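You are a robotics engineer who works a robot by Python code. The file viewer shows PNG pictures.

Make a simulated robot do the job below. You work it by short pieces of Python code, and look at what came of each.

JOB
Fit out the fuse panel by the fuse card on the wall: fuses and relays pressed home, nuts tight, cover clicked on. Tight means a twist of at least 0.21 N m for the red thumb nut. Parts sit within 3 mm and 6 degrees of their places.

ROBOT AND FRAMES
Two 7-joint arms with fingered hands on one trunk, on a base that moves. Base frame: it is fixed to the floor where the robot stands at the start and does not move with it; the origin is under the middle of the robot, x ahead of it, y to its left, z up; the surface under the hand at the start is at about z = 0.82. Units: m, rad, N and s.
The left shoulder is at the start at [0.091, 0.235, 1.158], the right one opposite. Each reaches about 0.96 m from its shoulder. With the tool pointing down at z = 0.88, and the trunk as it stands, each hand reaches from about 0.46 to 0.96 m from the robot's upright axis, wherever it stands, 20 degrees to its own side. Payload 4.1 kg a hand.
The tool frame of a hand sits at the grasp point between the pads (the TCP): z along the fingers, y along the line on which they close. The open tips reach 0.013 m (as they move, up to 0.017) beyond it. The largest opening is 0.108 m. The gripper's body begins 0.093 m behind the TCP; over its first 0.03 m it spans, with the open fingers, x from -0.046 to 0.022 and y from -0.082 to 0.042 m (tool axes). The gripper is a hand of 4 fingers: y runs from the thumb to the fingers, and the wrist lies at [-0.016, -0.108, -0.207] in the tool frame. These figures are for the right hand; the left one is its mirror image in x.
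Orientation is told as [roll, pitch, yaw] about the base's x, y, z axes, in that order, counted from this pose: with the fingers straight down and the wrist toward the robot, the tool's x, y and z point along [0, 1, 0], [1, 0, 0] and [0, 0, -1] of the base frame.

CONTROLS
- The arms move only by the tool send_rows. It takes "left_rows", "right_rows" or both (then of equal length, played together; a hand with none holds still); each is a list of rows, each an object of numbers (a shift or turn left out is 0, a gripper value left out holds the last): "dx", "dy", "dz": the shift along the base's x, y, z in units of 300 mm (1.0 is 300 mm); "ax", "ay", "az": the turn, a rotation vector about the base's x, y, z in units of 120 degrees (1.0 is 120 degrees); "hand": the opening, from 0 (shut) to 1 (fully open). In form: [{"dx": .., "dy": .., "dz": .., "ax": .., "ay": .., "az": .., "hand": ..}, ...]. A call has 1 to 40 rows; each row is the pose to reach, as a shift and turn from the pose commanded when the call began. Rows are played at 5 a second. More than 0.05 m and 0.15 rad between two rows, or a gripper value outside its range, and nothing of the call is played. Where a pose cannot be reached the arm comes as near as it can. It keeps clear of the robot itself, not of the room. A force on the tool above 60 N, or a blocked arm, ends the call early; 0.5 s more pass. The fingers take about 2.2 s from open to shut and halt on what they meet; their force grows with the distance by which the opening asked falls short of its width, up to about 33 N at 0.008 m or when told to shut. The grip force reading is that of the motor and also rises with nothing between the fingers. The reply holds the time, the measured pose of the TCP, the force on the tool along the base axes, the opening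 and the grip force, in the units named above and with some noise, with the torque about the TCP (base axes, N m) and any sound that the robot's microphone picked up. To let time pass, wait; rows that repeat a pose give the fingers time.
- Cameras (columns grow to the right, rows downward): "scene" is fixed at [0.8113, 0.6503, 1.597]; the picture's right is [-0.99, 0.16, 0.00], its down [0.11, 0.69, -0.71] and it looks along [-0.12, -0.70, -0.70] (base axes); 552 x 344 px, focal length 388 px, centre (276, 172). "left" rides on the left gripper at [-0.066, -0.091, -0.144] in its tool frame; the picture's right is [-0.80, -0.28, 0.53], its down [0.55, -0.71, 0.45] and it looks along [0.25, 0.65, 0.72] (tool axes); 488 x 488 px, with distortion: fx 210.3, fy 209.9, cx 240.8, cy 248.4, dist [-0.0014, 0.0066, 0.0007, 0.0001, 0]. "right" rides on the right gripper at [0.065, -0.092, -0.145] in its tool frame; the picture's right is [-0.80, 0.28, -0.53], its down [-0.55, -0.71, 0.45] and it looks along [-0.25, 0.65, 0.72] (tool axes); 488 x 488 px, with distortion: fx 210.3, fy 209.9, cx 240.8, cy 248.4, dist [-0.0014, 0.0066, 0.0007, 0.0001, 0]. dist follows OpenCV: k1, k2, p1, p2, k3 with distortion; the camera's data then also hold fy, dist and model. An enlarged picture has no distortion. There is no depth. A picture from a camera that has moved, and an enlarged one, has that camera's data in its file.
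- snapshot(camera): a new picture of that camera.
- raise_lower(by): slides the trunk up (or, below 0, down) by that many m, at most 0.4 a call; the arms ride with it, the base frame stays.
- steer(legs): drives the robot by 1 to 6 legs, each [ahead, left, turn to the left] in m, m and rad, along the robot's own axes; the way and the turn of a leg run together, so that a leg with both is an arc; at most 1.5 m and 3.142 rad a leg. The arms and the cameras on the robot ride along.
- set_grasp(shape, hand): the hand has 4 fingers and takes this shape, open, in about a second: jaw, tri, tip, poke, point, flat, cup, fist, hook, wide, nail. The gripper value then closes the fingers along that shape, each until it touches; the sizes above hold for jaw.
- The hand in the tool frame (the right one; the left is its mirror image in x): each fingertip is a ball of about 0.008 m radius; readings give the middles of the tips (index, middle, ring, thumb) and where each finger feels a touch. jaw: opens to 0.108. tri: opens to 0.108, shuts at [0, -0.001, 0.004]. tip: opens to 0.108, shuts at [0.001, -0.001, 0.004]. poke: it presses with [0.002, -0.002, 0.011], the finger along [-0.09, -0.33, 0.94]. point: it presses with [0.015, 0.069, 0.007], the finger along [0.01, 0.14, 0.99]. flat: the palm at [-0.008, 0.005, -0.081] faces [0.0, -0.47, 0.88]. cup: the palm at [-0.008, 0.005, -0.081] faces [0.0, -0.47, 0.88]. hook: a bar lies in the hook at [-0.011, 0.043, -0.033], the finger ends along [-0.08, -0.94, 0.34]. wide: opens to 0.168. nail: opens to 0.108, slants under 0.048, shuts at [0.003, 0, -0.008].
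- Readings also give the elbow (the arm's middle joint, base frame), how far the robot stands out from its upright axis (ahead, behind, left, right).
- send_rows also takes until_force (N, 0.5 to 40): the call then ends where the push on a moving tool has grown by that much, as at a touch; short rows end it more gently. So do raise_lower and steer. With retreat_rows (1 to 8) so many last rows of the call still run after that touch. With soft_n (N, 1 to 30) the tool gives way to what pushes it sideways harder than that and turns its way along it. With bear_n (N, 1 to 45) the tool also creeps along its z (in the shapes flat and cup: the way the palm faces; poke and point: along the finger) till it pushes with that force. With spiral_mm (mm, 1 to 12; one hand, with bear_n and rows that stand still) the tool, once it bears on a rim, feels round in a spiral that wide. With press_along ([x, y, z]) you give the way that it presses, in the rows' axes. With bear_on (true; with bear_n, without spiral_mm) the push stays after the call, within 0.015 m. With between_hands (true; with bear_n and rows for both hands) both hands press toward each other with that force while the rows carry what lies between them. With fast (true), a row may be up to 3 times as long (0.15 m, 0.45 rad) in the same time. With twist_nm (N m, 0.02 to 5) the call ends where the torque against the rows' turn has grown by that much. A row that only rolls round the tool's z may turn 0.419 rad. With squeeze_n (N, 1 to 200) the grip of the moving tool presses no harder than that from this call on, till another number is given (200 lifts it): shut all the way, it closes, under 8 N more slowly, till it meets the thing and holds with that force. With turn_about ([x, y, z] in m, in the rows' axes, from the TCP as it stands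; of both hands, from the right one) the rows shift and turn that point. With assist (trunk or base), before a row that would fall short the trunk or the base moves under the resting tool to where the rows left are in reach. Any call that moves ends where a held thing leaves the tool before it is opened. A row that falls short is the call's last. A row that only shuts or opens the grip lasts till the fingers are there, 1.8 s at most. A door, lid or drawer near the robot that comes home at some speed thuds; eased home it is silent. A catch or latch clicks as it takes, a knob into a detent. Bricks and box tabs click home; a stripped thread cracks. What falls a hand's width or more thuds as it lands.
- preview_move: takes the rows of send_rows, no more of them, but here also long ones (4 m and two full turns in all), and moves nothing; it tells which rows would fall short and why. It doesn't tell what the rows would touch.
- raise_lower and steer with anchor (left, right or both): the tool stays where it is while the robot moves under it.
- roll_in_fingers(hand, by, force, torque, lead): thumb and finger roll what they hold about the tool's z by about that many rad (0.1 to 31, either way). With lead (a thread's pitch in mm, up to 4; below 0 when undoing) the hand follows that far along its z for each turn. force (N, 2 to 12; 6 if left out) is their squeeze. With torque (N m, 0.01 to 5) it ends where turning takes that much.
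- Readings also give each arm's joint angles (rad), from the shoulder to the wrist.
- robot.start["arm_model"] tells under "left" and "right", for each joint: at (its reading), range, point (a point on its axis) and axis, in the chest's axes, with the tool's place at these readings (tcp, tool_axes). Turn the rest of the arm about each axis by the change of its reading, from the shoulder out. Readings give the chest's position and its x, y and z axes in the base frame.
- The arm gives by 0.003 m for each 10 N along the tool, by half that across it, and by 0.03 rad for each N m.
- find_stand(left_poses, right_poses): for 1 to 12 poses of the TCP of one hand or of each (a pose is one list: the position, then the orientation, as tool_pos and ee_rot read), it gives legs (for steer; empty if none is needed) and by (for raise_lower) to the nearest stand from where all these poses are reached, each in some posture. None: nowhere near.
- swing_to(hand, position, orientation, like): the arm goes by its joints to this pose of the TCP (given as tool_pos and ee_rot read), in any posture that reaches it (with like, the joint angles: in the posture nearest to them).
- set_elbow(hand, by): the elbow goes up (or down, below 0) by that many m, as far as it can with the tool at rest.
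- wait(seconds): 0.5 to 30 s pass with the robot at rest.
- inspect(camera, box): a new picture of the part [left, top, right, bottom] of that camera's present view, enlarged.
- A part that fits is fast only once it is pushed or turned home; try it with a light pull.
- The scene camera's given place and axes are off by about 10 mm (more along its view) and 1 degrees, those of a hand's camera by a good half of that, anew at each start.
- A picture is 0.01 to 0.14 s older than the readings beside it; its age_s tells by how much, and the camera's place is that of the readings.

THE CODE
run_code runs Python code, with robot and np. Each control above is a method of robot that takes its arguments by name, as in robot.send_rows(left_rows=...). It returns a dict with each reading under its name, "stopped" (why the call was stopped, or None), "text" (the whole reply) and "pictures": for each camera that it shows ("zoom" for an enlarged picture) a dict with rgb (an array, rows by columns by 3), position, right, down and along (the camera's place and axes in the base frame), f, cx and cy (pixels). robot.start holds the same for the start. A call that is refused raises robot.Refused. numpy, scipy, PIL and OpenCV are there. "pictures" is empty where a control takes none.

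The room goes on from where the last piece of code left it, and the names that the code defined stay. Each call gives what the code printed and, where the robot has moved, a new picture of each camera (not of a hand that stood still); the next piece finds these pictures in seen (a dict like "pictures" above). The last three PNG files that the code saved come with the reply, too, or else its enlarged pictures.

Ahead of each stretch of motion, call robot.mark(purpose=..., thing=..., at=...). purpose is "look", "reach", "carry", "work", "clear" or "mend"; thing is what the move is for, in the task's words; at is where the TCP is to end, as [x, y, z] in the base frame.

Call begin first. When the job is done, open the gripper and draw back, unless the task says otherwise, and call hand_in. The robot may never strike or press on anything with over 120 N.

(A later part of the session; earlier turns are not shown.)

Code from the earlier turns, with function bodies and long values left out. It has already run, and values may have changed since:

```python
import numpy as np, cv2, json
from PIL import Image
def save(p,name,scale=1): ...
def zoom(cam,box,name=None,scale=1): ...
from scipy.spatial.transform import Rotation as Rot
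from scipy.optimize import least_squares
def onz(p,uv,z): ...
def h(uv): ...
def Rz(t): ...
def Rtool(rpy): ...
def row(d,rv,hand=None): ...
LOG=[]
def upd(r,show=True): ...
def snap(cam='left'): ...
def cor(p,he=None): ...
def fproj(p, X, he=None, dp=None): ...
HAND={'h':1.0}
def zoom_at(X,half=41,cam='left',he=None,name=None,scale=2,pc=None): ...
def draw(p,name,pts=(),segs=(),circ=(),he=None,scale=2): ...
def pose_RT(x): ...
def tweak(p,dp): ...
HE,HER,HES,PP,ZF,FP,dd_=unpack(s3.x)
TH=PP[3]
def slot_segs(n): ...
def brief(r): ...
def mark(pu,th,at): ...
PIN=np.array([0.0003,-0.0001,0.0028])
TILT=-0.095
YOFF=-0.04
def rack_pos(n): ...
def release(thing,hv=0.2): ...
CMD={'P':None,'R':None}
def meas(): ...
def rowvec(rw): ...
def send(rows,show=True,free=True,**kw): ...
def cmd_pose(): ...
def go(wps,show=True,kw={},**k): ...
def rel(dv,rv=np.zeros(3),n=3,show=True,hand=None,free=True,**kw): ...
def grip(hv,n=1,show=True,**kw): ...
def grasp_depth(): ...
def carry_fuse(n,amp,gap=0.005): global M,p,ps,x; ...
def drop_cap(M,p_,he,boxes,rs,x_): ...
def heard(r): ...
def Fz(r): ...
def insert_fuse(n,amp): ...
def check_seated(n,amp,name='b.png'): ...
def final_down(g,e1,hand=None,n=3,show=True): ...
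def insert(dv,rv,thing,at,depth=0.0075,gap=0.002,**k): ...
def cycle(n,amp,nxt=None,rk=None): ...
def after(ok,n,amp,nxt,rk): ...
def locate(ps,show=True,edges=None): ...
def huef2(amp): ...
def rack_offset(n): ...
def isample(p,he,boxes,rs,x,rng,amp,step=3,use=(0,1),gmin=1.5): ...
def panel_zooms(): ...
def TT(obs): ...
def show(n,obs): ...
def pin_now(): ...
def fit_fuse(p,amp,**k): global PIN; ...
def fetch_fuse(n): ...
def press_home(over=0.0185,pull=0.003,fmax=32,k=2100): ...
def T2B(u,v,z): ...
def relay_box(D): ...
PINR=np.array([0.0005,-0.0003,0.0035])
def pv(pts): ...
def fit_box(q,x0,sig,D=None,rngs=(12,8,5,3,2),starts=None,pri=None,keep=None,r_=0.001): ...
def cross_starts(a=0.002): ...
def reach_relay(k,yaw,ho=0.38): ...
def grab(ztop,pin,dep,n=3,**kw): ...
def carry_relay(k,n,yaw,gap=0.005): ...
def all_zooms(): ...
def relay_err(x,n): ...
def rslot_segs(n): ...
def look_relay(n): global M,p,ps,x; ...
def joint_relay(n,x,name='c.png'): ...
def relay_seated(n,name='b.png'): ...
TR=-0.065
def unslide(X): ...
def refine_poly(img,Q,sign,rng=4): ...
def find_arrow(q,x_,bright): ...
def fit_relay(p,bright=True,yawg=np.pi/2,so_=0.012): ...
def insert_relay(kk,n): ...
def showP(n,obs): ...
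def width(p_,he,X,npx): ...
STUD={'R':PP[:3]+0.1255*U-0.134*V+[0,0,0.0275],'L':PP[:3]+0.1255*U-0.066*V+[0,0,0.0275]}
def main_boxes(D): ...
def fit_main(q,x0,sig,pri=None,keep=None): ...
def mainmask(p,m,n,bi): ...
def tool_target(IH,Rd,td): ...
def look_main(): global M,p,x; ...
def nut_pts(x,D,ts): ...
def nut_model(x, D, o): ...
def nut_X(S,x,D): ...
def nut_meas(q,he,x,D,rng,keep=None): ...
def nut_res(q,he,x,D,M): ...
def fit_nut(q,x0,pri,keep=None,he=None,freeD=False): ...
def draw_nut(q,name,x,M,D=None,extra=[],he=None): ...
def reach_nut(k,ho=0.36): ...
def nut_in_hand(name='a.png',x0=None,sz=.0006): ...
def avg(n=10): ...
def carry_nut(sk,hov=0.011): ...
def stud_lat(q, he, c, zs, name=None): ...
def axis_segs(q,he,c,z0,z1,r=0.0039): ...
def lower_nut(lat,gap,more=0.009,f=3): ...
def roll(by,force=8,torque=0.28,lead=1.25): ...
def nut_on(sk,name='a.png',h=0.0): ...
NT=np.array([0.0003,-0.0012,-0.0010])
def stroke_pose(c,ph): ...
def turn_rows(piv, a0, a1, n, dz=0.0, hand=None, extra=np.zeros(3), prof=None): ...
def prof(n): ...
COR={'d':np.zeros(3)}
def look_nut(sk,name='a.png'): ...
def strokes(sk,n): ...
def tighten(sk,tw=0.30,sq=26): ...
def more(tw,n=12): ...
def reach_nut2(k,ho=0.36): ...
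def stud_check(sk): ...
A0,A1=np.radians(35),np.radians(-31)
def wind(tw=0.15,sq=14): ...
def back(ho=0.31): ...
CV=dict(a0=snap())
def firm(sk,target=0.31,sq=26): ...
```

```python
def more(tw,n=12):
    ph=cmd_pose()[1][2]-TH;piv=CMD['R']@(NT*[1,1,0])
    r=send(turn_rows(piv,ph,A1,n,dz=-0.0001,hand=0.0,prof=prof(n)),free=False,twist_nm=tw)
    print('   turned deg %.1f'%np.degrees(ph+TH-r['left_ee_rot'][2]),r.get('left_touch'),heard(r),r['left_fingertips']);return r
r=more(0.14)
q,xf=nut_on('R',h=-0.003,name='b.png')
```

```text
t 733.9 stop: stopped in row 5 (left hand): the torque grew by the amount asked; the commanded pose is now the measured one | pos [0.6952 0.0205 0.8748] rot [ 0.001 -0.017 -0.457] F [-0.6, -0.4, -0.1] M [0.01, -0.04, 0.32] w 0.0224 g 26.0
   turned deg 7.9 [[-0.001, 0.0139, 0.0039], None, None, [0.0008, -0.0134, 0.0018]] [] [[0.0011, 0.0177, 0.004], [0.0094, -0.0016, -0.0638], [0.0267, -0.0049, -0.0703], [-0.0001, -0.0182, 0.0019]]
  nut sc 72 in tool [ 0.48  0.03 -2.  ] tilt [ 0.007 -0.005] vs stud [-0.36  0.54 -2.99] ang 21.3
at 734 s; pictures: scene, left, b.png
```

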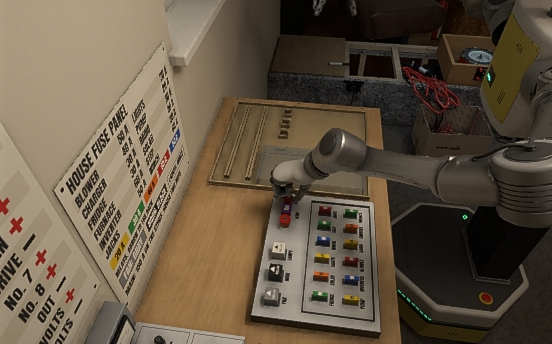

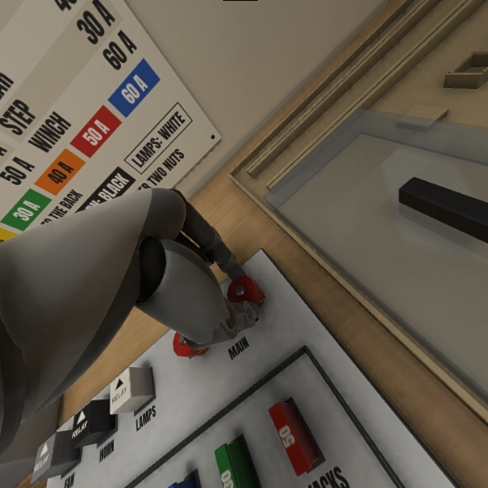

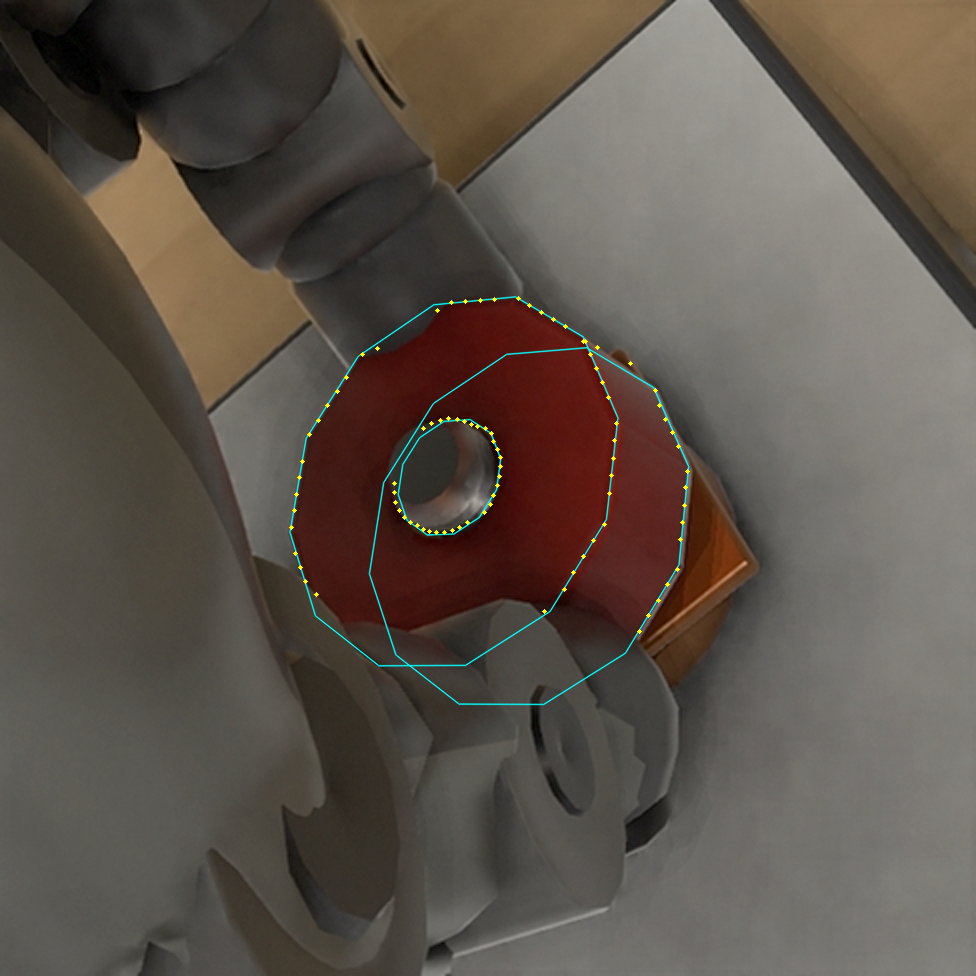

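```python
PX=lambda u,v,z:PP[:3]+Rz(TH)@np.array([u,v,z])/1000
CV['n0']=snap()
CV['rimc']=zoom('left',[264,316,346,398],'a.png',2)
CV['s_bl']=zoom_at(PX(66,142,3),29,cam='scene',name='b.png')
CV['s_fl']=zoom_at(PX(-66,142,3),29,cam='scene',name='c.png')
```

```text
at 734 s; pictures: a.png, b.png, c.png
```

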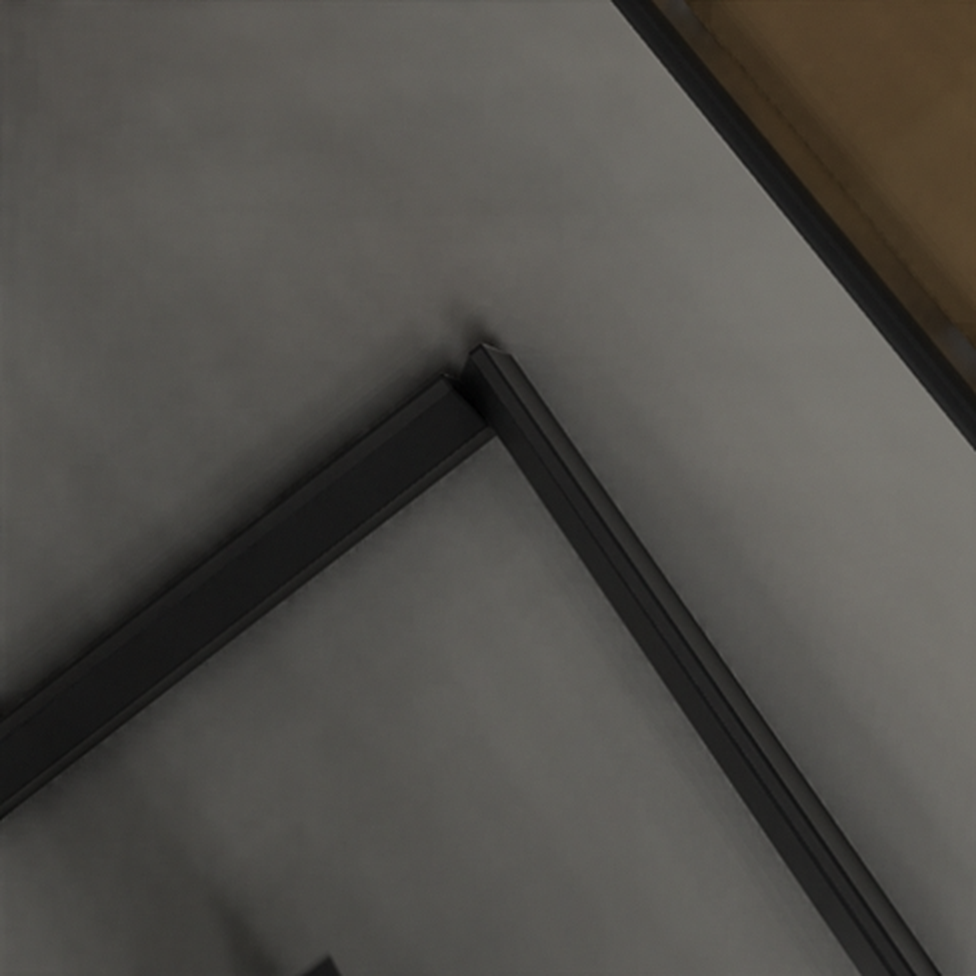

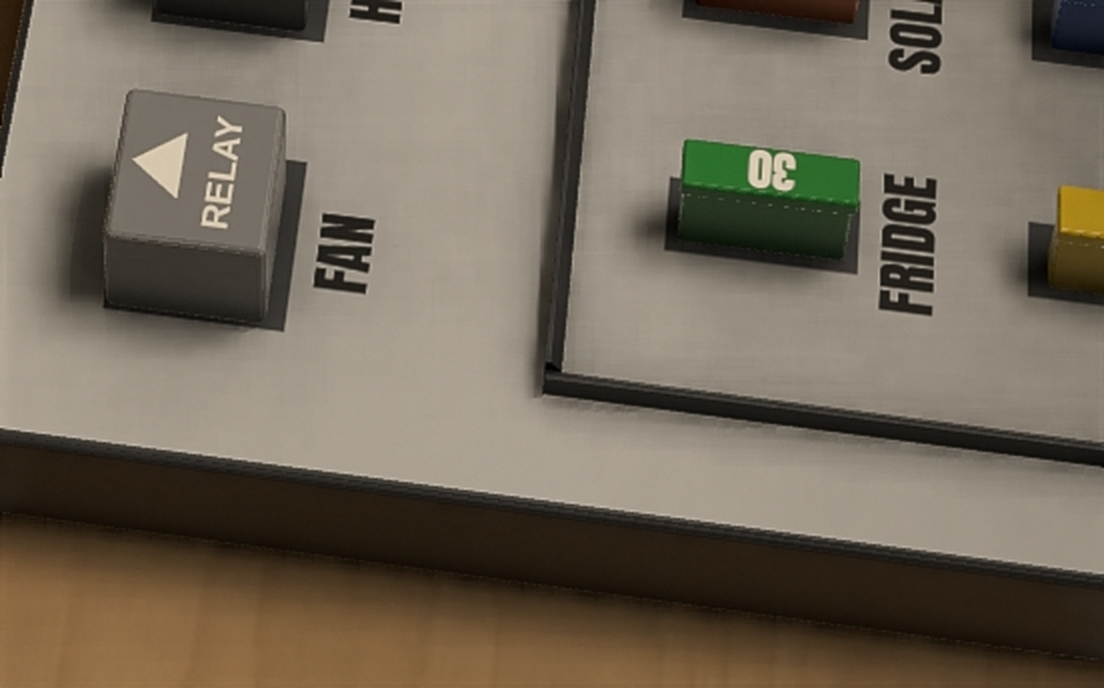

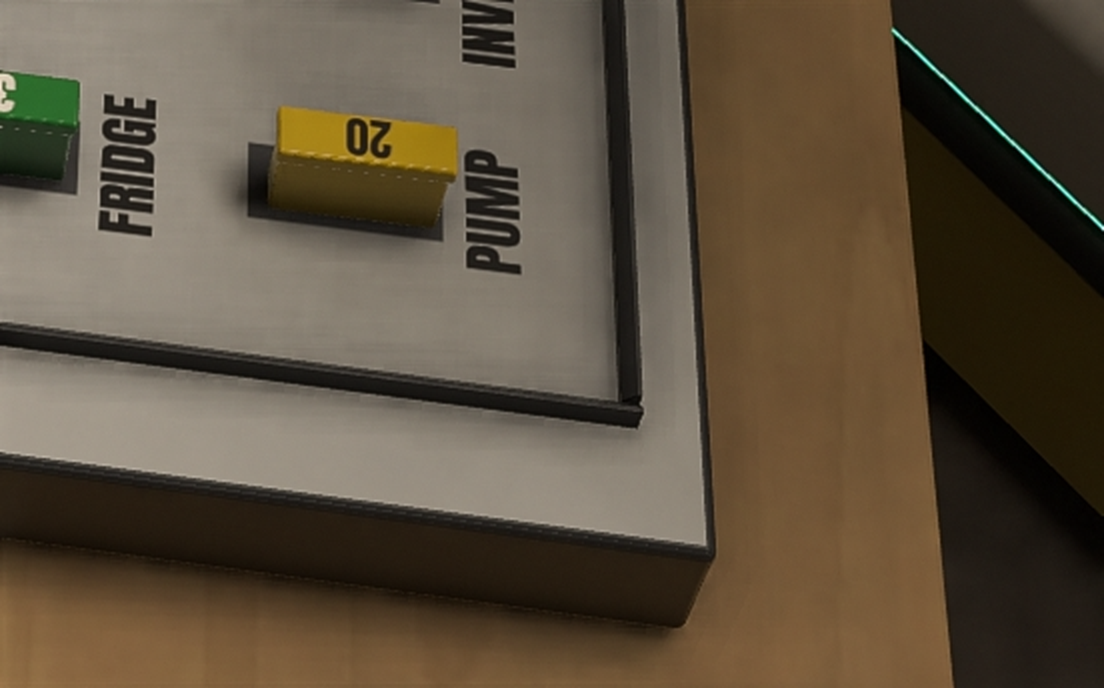

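```python
def rel_(X): return np.round((np.atleast_2d(X)-PP[:3])@Rz(TH)*1000,1)
def gz(p,he,uv,z): return onz(cor(p,he),np.array([h(uv)]),PP[2]+z/1000)[0]
print(rel_(gz(CV['s_bl'],HES,(543,394),0)),rel_(gz(CV['s_fl'],HES,(638,428),0)))
print('inner',rel_(gz(CV['s_bl'],HES,(565,340),0)),rel_(gz(CV['s_fl'],HES,(618,380),0)))
ps=all_zooms();dp=locate(ps);pc=tweak(CV['rimc'],dp)
print('inner corner',rel_(gz(pc,HE,(497,436),0)),rel_(gz(pc,HE,(0,820),0)),rel_(gz(pc,HE,(857,975),0)))
for z in(0,3,5,7):print(z,rel_(gz(pc,HE,(445,374),z)),rel_(gz(pc,HE,(483,343),z)),rel_(gz(pc,HE,(510,352),z)),rel_(gz(pc,HE,(941,975),z)))
CV['s_br']=zoom_at(PX(66,-142,3),29,cam='scene',name='b.png')
CV['s_fr']=zoom_at(PX(-66,-142,3),29,cam='scene',name='c.png')
z=zoom('left',[290,334,320,364],'a.png',2)
for n in'abc':
    im=np.array(Image.open(n+'.png')).astype(float);Image.fromarray(np.clip((im/255)**0.7*330,0,255).astype(np.uint8)).save(n+'.png')
```

```text
[[ 66.8 149.6   0. ]] [[-80.3 149.5   0. ]]
inner [[ 64.  139.4   0. ]] [[-77.4 141.5   0. ]]
  locate: n [0, 0, 0, 0, 23, 47] med res 0.06 dp [-0.16 -0.77  0.37 -0.07 -0.44  1.86]
inner corner [[  63.9 -145.8    0. ]] [[  64.  -105.7    0. ]] [[  33.8 -145.7    0. ]]
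0 [[  68.4 -145.3    0. ]] [[  68.4 -148.4    0. ]] [[  67.1 -149.4    0. ]] [[  31.8 -149.4    0. ]]
3 [[  67.6 -145.9    3. ]] [[  67.6 -149.     3. ]] [[  66.3 -150.     3. ]] [[  31.7 -150.     3. ]]
5 [[  67.  -146.3    5. ]] [[  67.1 -149.3    5. ]] [[  65.8 -150.4    5. ]] [[  31.6 -150.3    5. ]]
7 [[  66.5 -146.8    7. ]] [[  66.5 -149.7    7. ]] [[  65.3 -150.8    7. ]] [[  31.5 -150.7    7. ]]
at 734 s; pictures: a.png, b.png, c.png
```

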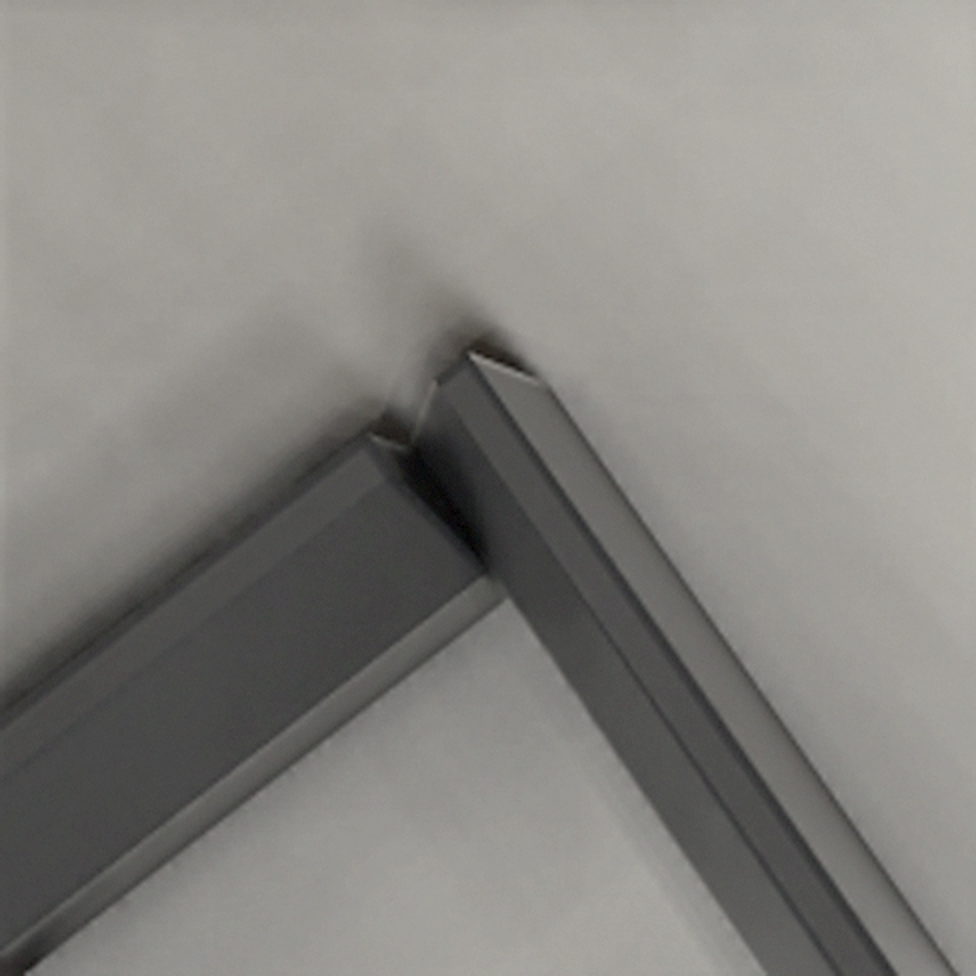

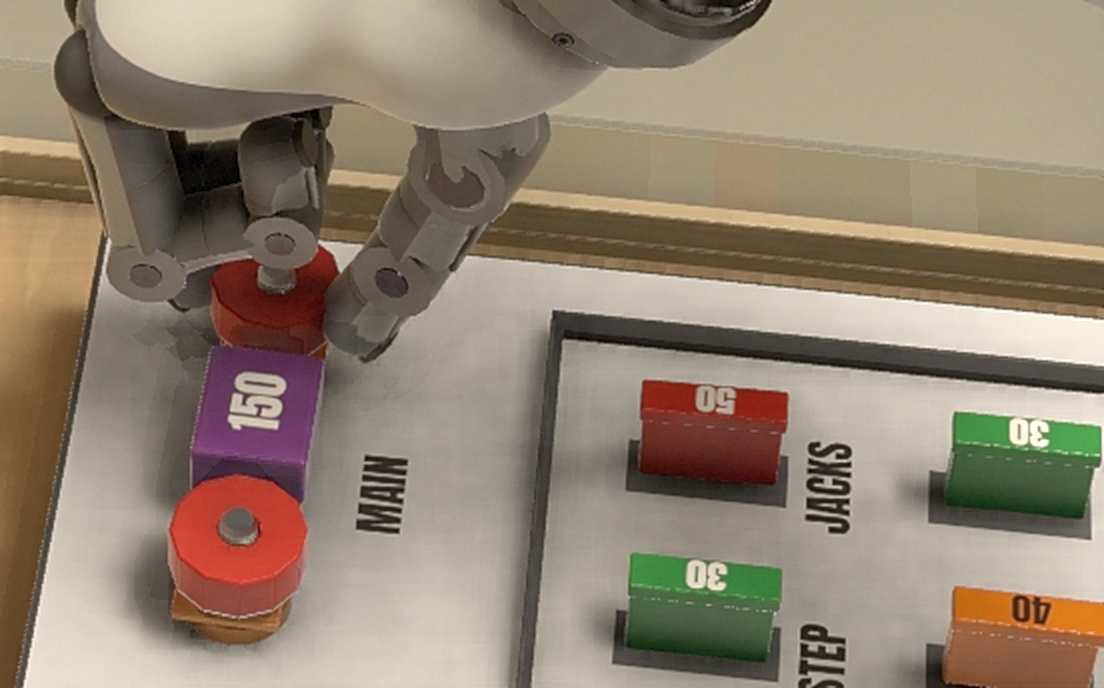

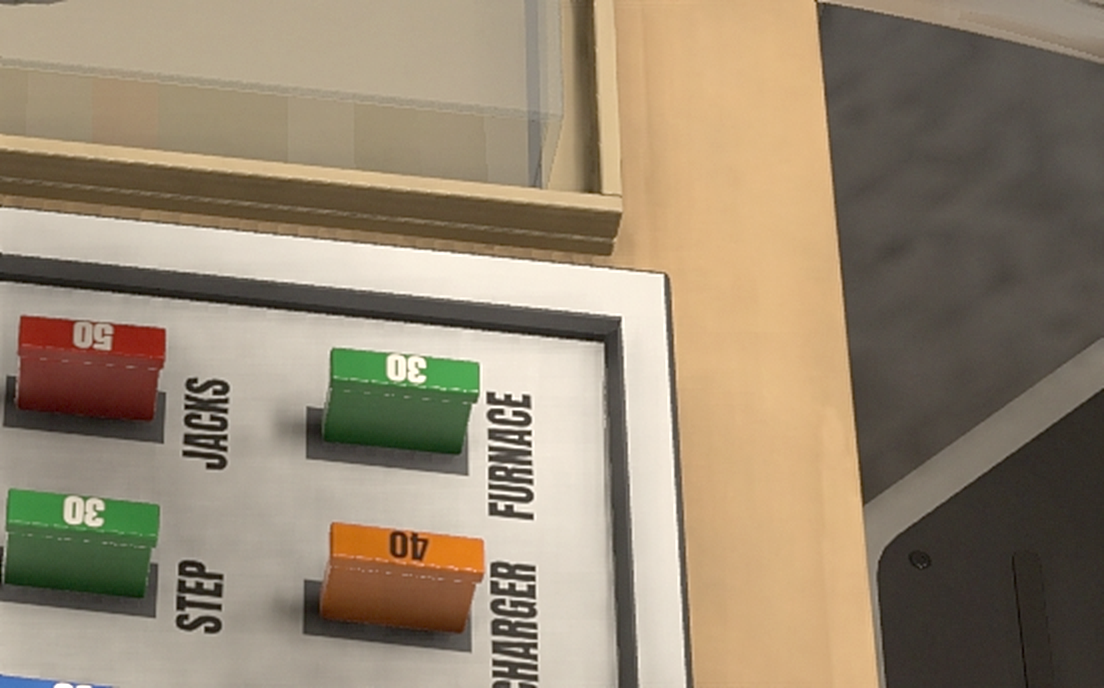

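```python
RIM=PX(-6.7,0,0)
def bright(n,g=0.7,k=330):
    im=np.array(Image.open(n)).astype(float);Image.fromarray(np.clip((im/255)**g*k,0,255).astype(np.uint8)).save(n)
CV['h2']=tweak(zoom('left',[388,160,488,260],'a.png',2),dp);bright('a.png')
CV['c2']=tweak(zoom('left',[250,100,380,230],'b.png',2),dp);bright('b.png')
save(CV['h1'],'c.png',2);bright('c.png')
```

```text
at 734 s; pictures: a.png, b.png, c.png
```

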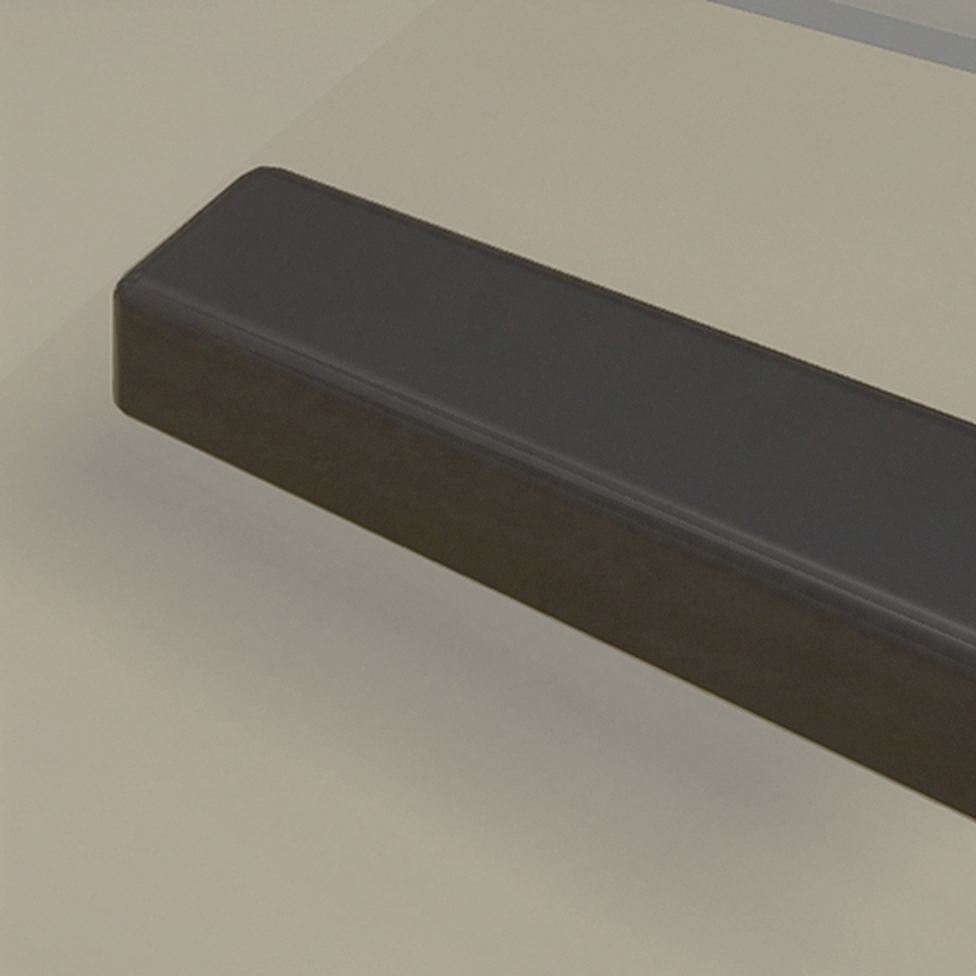

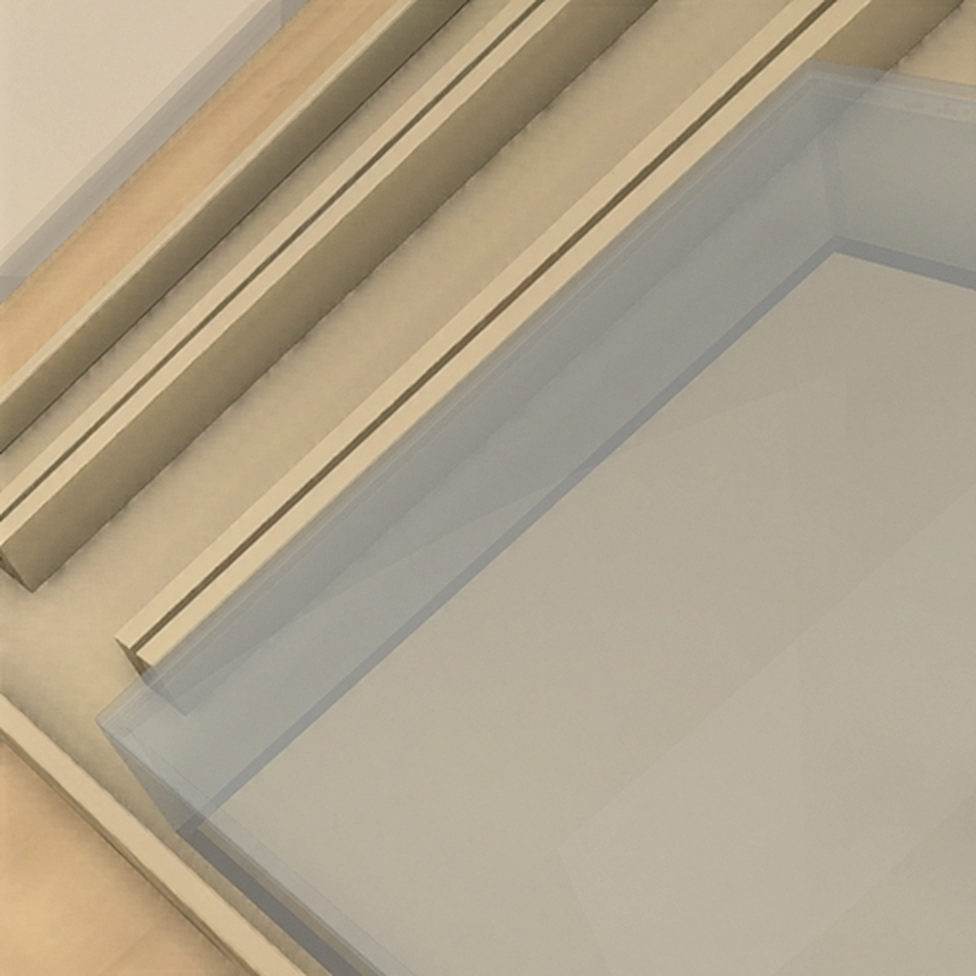

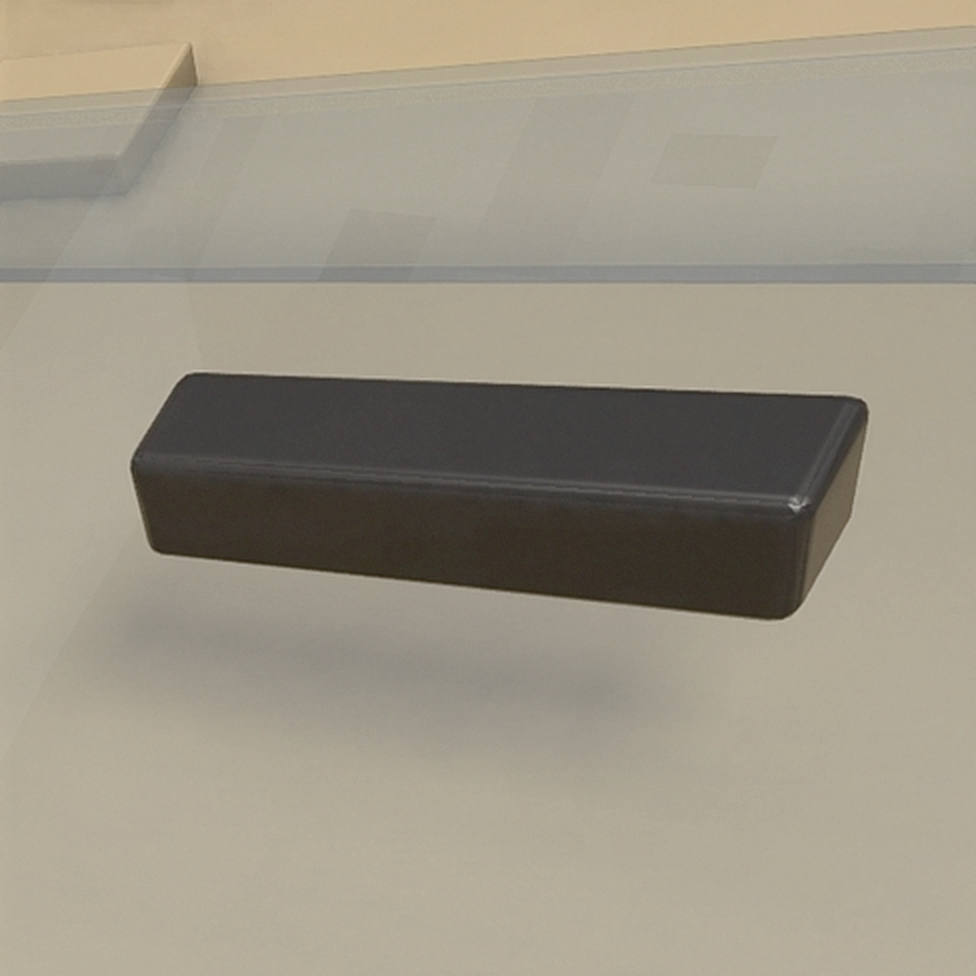

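```python
# cover frame: origin at centre of the top face, x along its length, y across
def cov_pt(n,D):
    k,sx,sy,lv=n
    if k=='c':return np.array([sx*D[0]/2,sy*D[1]/2,-D[2]*lv])
    if k=='i':return np.array([sx*(D[0]/2-D[6]),sy*(D[1]/2-D[6]),-D[2]*lv])
    if k=='h':return np.array([sx*D[3]/2,sy*D[4]/2,D[5]*(1-lv)])
obs=[(CV['h1'],HE,('h',1,-1,0),(186,372)),(CV['h1'],HE,('h',-1,-1,0),(872,398)),(CV['h1'],HE,('h',1,1,0),(128,460)),(CV['h1'],HE,('h',-1,1,0),(803,508)),(CV['h1'],HE,('h',1,1,1),(153,553)),(CV['h1'],HE,('h',-1,1,1),(793,621)),
(CV['h2'],HE,('h',1,-1,0),(260,163)),(CV['h2'],HE,('h',1,1,0),(112,290)),(CV['h2'],HE,('h',1,1,1),(114,408)),
(CV['c2'],HE,('c',1,1,0),(95,720)),(CV['c2'],HE,('c',1,-1,0),(810,60)),(CV['c2'],HE,('c',1,1,1),(176,830)),(CV['c2'],HE,('c',1,-1,1),(836,235)),(CV['c2'],HE,('i',1,-1,1),(838,252)),
(CV['s_fr'],HES,('c',-1,1,0),(561,117))]
D0=np.array([.291,.139,.030,.060,.014,.017,.002]);x0=np.r_[T2B(0.614,0.062,0.8557),0,0,TH]
def res(y):
    R,t=pose_RT(y[:6]);D=y[6:13]
    r=[(fproj(p,t+R@cov_pt(n,D),he,np.r_[y[13:16],0,0,0] if p is CV['h1'] else None)[0]-h(uv))/1.5 for p,he,n,uv in obs]
    return np.r_[np.concatenate(r),y[3:5]/0.001,(y[2]-y[8]-0.826)/0.001,(y[6:13]-D0)/0.004,y[13:16]/0.001]
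s_=least_squares(res,np.r_[x0,D0,0,0,0],x_scale=0.001);y=s_.x
print(y[:3]@Rz(TH),y[3:5],y[5]-TH,y[6:13]*1000,y[13:]*1000);print(np.round(s_.fun[:30],1))
COV=y[:6].copy();CD=y[6:13].copy()
def cov_segs(x,D,handle=True):
    R,t=pose_RT(x);S=[];cs=[(1,1),(1,-1),(-1,-1),(-1,1)]
    for k in(['c','h'] if handle else ['c']):
        for i in range(4):
            a,b=cs[i],cs[(i+1)%4]
            for lv in(0,1):
                A,Bq=cov_pt((k,*a,lv),D),cov_pt((k,*b,lv),D)
                for s in np.arange(0,1,0.1):S.append((t+R@(A+(Bq-A)*s),t+R@(A+(Bq-A)*(s+0.1))))
            S.append((t+R@cov_pt((k,*a,0),D),t+R@cov_pt((k,*a,1),D)))
    return S
qq=zoom_at(COV[:3]+T2B(-0.11,0,0),36,cam='scene');draw(qq,'a.png',segs=cov_segs(COV,CD),he=HES)
```

```text
[0.6145 0.0616 0.8559] [0.0002 0.0002] -0.0025037714875357775 [291.4006 140.0419  30.3759  59.0803  12.7577  14.7977   3.1369] [0.6441 0.353  0.0899]
[-0.4 -0.1 -0.5 -0.9  0.5  0.4  1.5  0.6 -0.4 -0.1 -1.   0.2 -0.3  0.8  0.4 -0.7 -0.3  0.9  0.4 -0.2  0.2 -0.9  0.4  0.3  0.1 -0.6 -0.6 -0.   0.
 -0.8]
at 734 s; pictures: a.png
```

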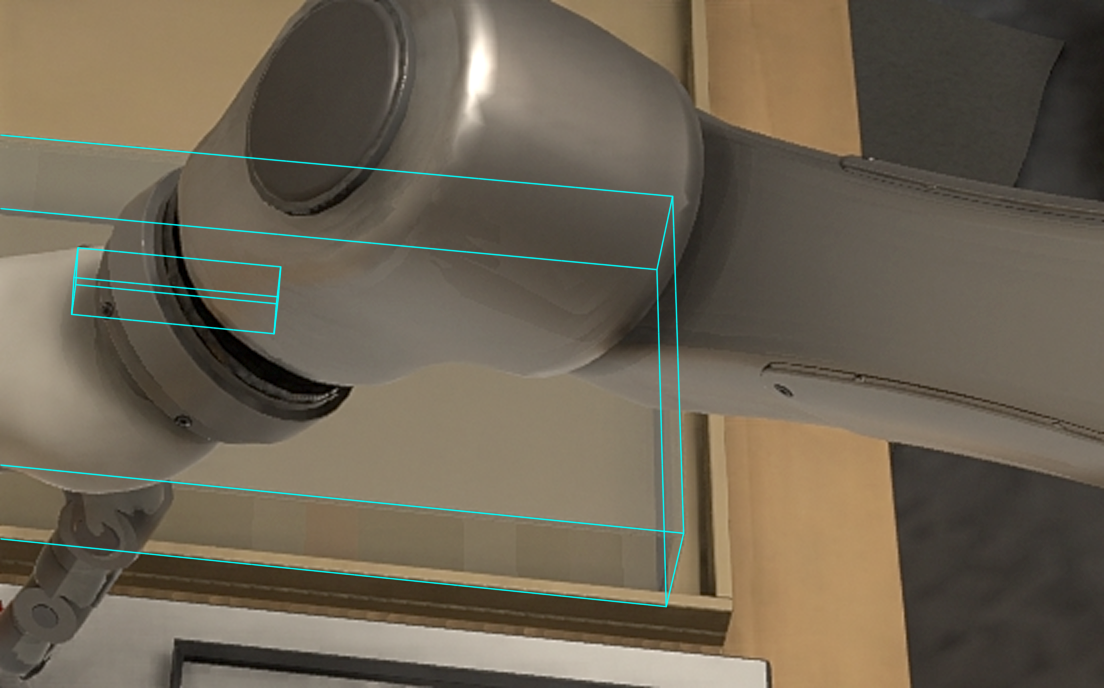

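```python
print(PIN,TILT,YOFF,PINR)
eg=np.array([0,0,COV[5]-np.pi/2]);HT=np.array([0,-0.001,-0.0018])  # handle top centre in tool
gC=COV[:3]+[0,0,CD[5]]-Rtool(eg)@HT
ep=np.array([0,0,TH]);gP=RIM+[0,0,CD[2]+CD[5]]-Rtool(ep)@HT
P,e=cmd_pose()
def absrow(p,ee): return row(p-P,Rot.from_matrix(Rtool(ee)@Rtool(e).T).as_rotvec())
t=[absrow(P+[0,0,0.05],e),absrow(gC+[0,0,0.04],eg),absrow(gC,eg),absrow(gC+[0,0,0.075],eg),absrow(gP+[0,0,0.05],ep),absrow(gP-[0,0,0.02],ep)]
print(gC,gP,robot.preview_move(left_rows=t)['text'])
release('red thumb nut',0.34)
P,e=cmd_pose();mark('reach','cover',gC)
go([(np.r_[P[:2],0.918],e,0.34),(gC+[0,0,0.048],e+(eg-e)*0.93,0.34),(gC+[0,0,0.034],eg,0.34)],blend=0.02)
r=robot.set_grasp(shape='tri',hand='left');upd(r);HAND['h']=1.0;print(r['left_fingertips'])
```

```text
[ 0.0003 -0.0001  0.0028] -0.095 -0.04 [ 0.0005 -0.0003  0.0035]
[ 0.6081 -0.1071  0.8689] [0.6048 0.1848 0.8955] every row is in reach
left fingertips at the last pose, as now bent (base frame): [[0.621, 0.179, 0.871], [0.604, 0.194, 0.939], [0.607, 0.212, 0.946], [0.587, 0.189, 0.873]]
t 739.1 stop: None | pos [ 0.6078 -0.1074  0.9034] rot [ 0.    -0.003 -1.853] F [0.4, -0.3, -0.1] M [0.02, 0.01, 0.0] w 0.0383 g 0.0
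  rows 15 err mm [-0.57 -0.77  0.4 ] rot [-0.0031  0.0015 -0.0079]
t 740.0 stop: None | pos [ 0.6078 -0.1073  0.9034] rot [ 0.    -0.003 -1.853] F [0.2, 0.5, 0.0] M [0.0, 0.02, 0.02] w 0.1009 g 0.2
[[-0.0085, 0.0613, 0.004], [0.0098, 0.0547, 0.0046], [0.0271, -0.0082, -0.0591], [0.0068, -0.0598, 0.002]]
at 740 s; pictures: scene, left
```

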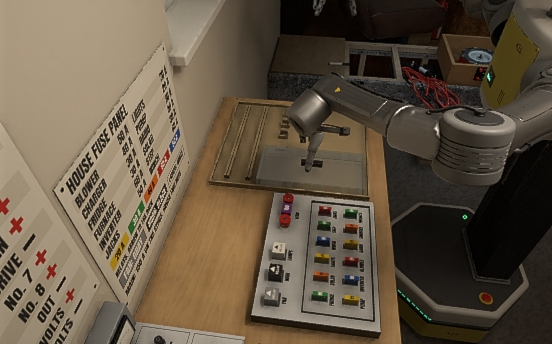

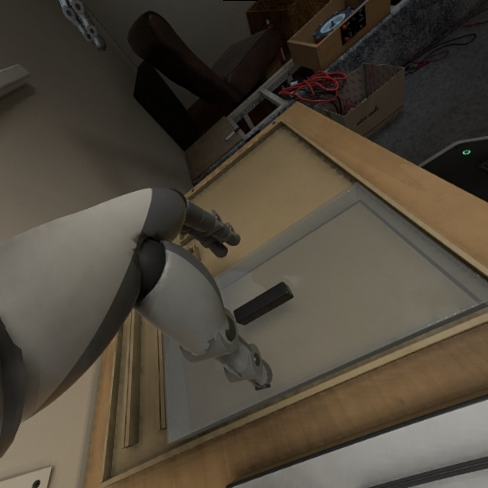

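```python
print(TR)
for L in LOG:
    if L.get('left_touch') and L['left_shape']=='tri' and L['t'] in(177.1,181.9,195.2,199.8,230.8,235.7,251.6,258.7,272.4,277.5):print(L['t'],L['left_ee_rot'])
R,t=pose_RT(COV);pc=snap();G1=dict(pc=pc)
G1['h']=zoom_at(t+[0,0,0.008],45,pc=pc);draw(G1['h'],'a.png',segs=[]);bright('a.png',0.8,300)
G1['ff']=zoom_at(t+R@cov_pt(('c',-1,-1,0.5),CD),41,pc=pc,name='b.png');bright('b.png')
G1['bl']=zoom_at(t+R@cov_pt(('c',1,1,0.5),CD),41,pc=pc,name='c.png');bright('c.png')
```

```text
-0.065
177.1 [0.002, -0.092, -0.316]
181.9 [0.001, -0.095, -1.883]
195.2 [0.0, -0.097, -0.312]
199.8 [0.001, -0.095, -1.883]
230.8 [0.002, -0.035, -0.275]
235.7 [-0.001, -0.036, 1.3]
251.6 [0.001, -0.061, -1.848]
258.7 [0.006, -0.066, 1.299]
272.4 [0.001, -0.066, -0.273]
277.5 [-0.001, -0.067, -0.27]
at 740 s; pictures: a.png, b.png, c.png
```

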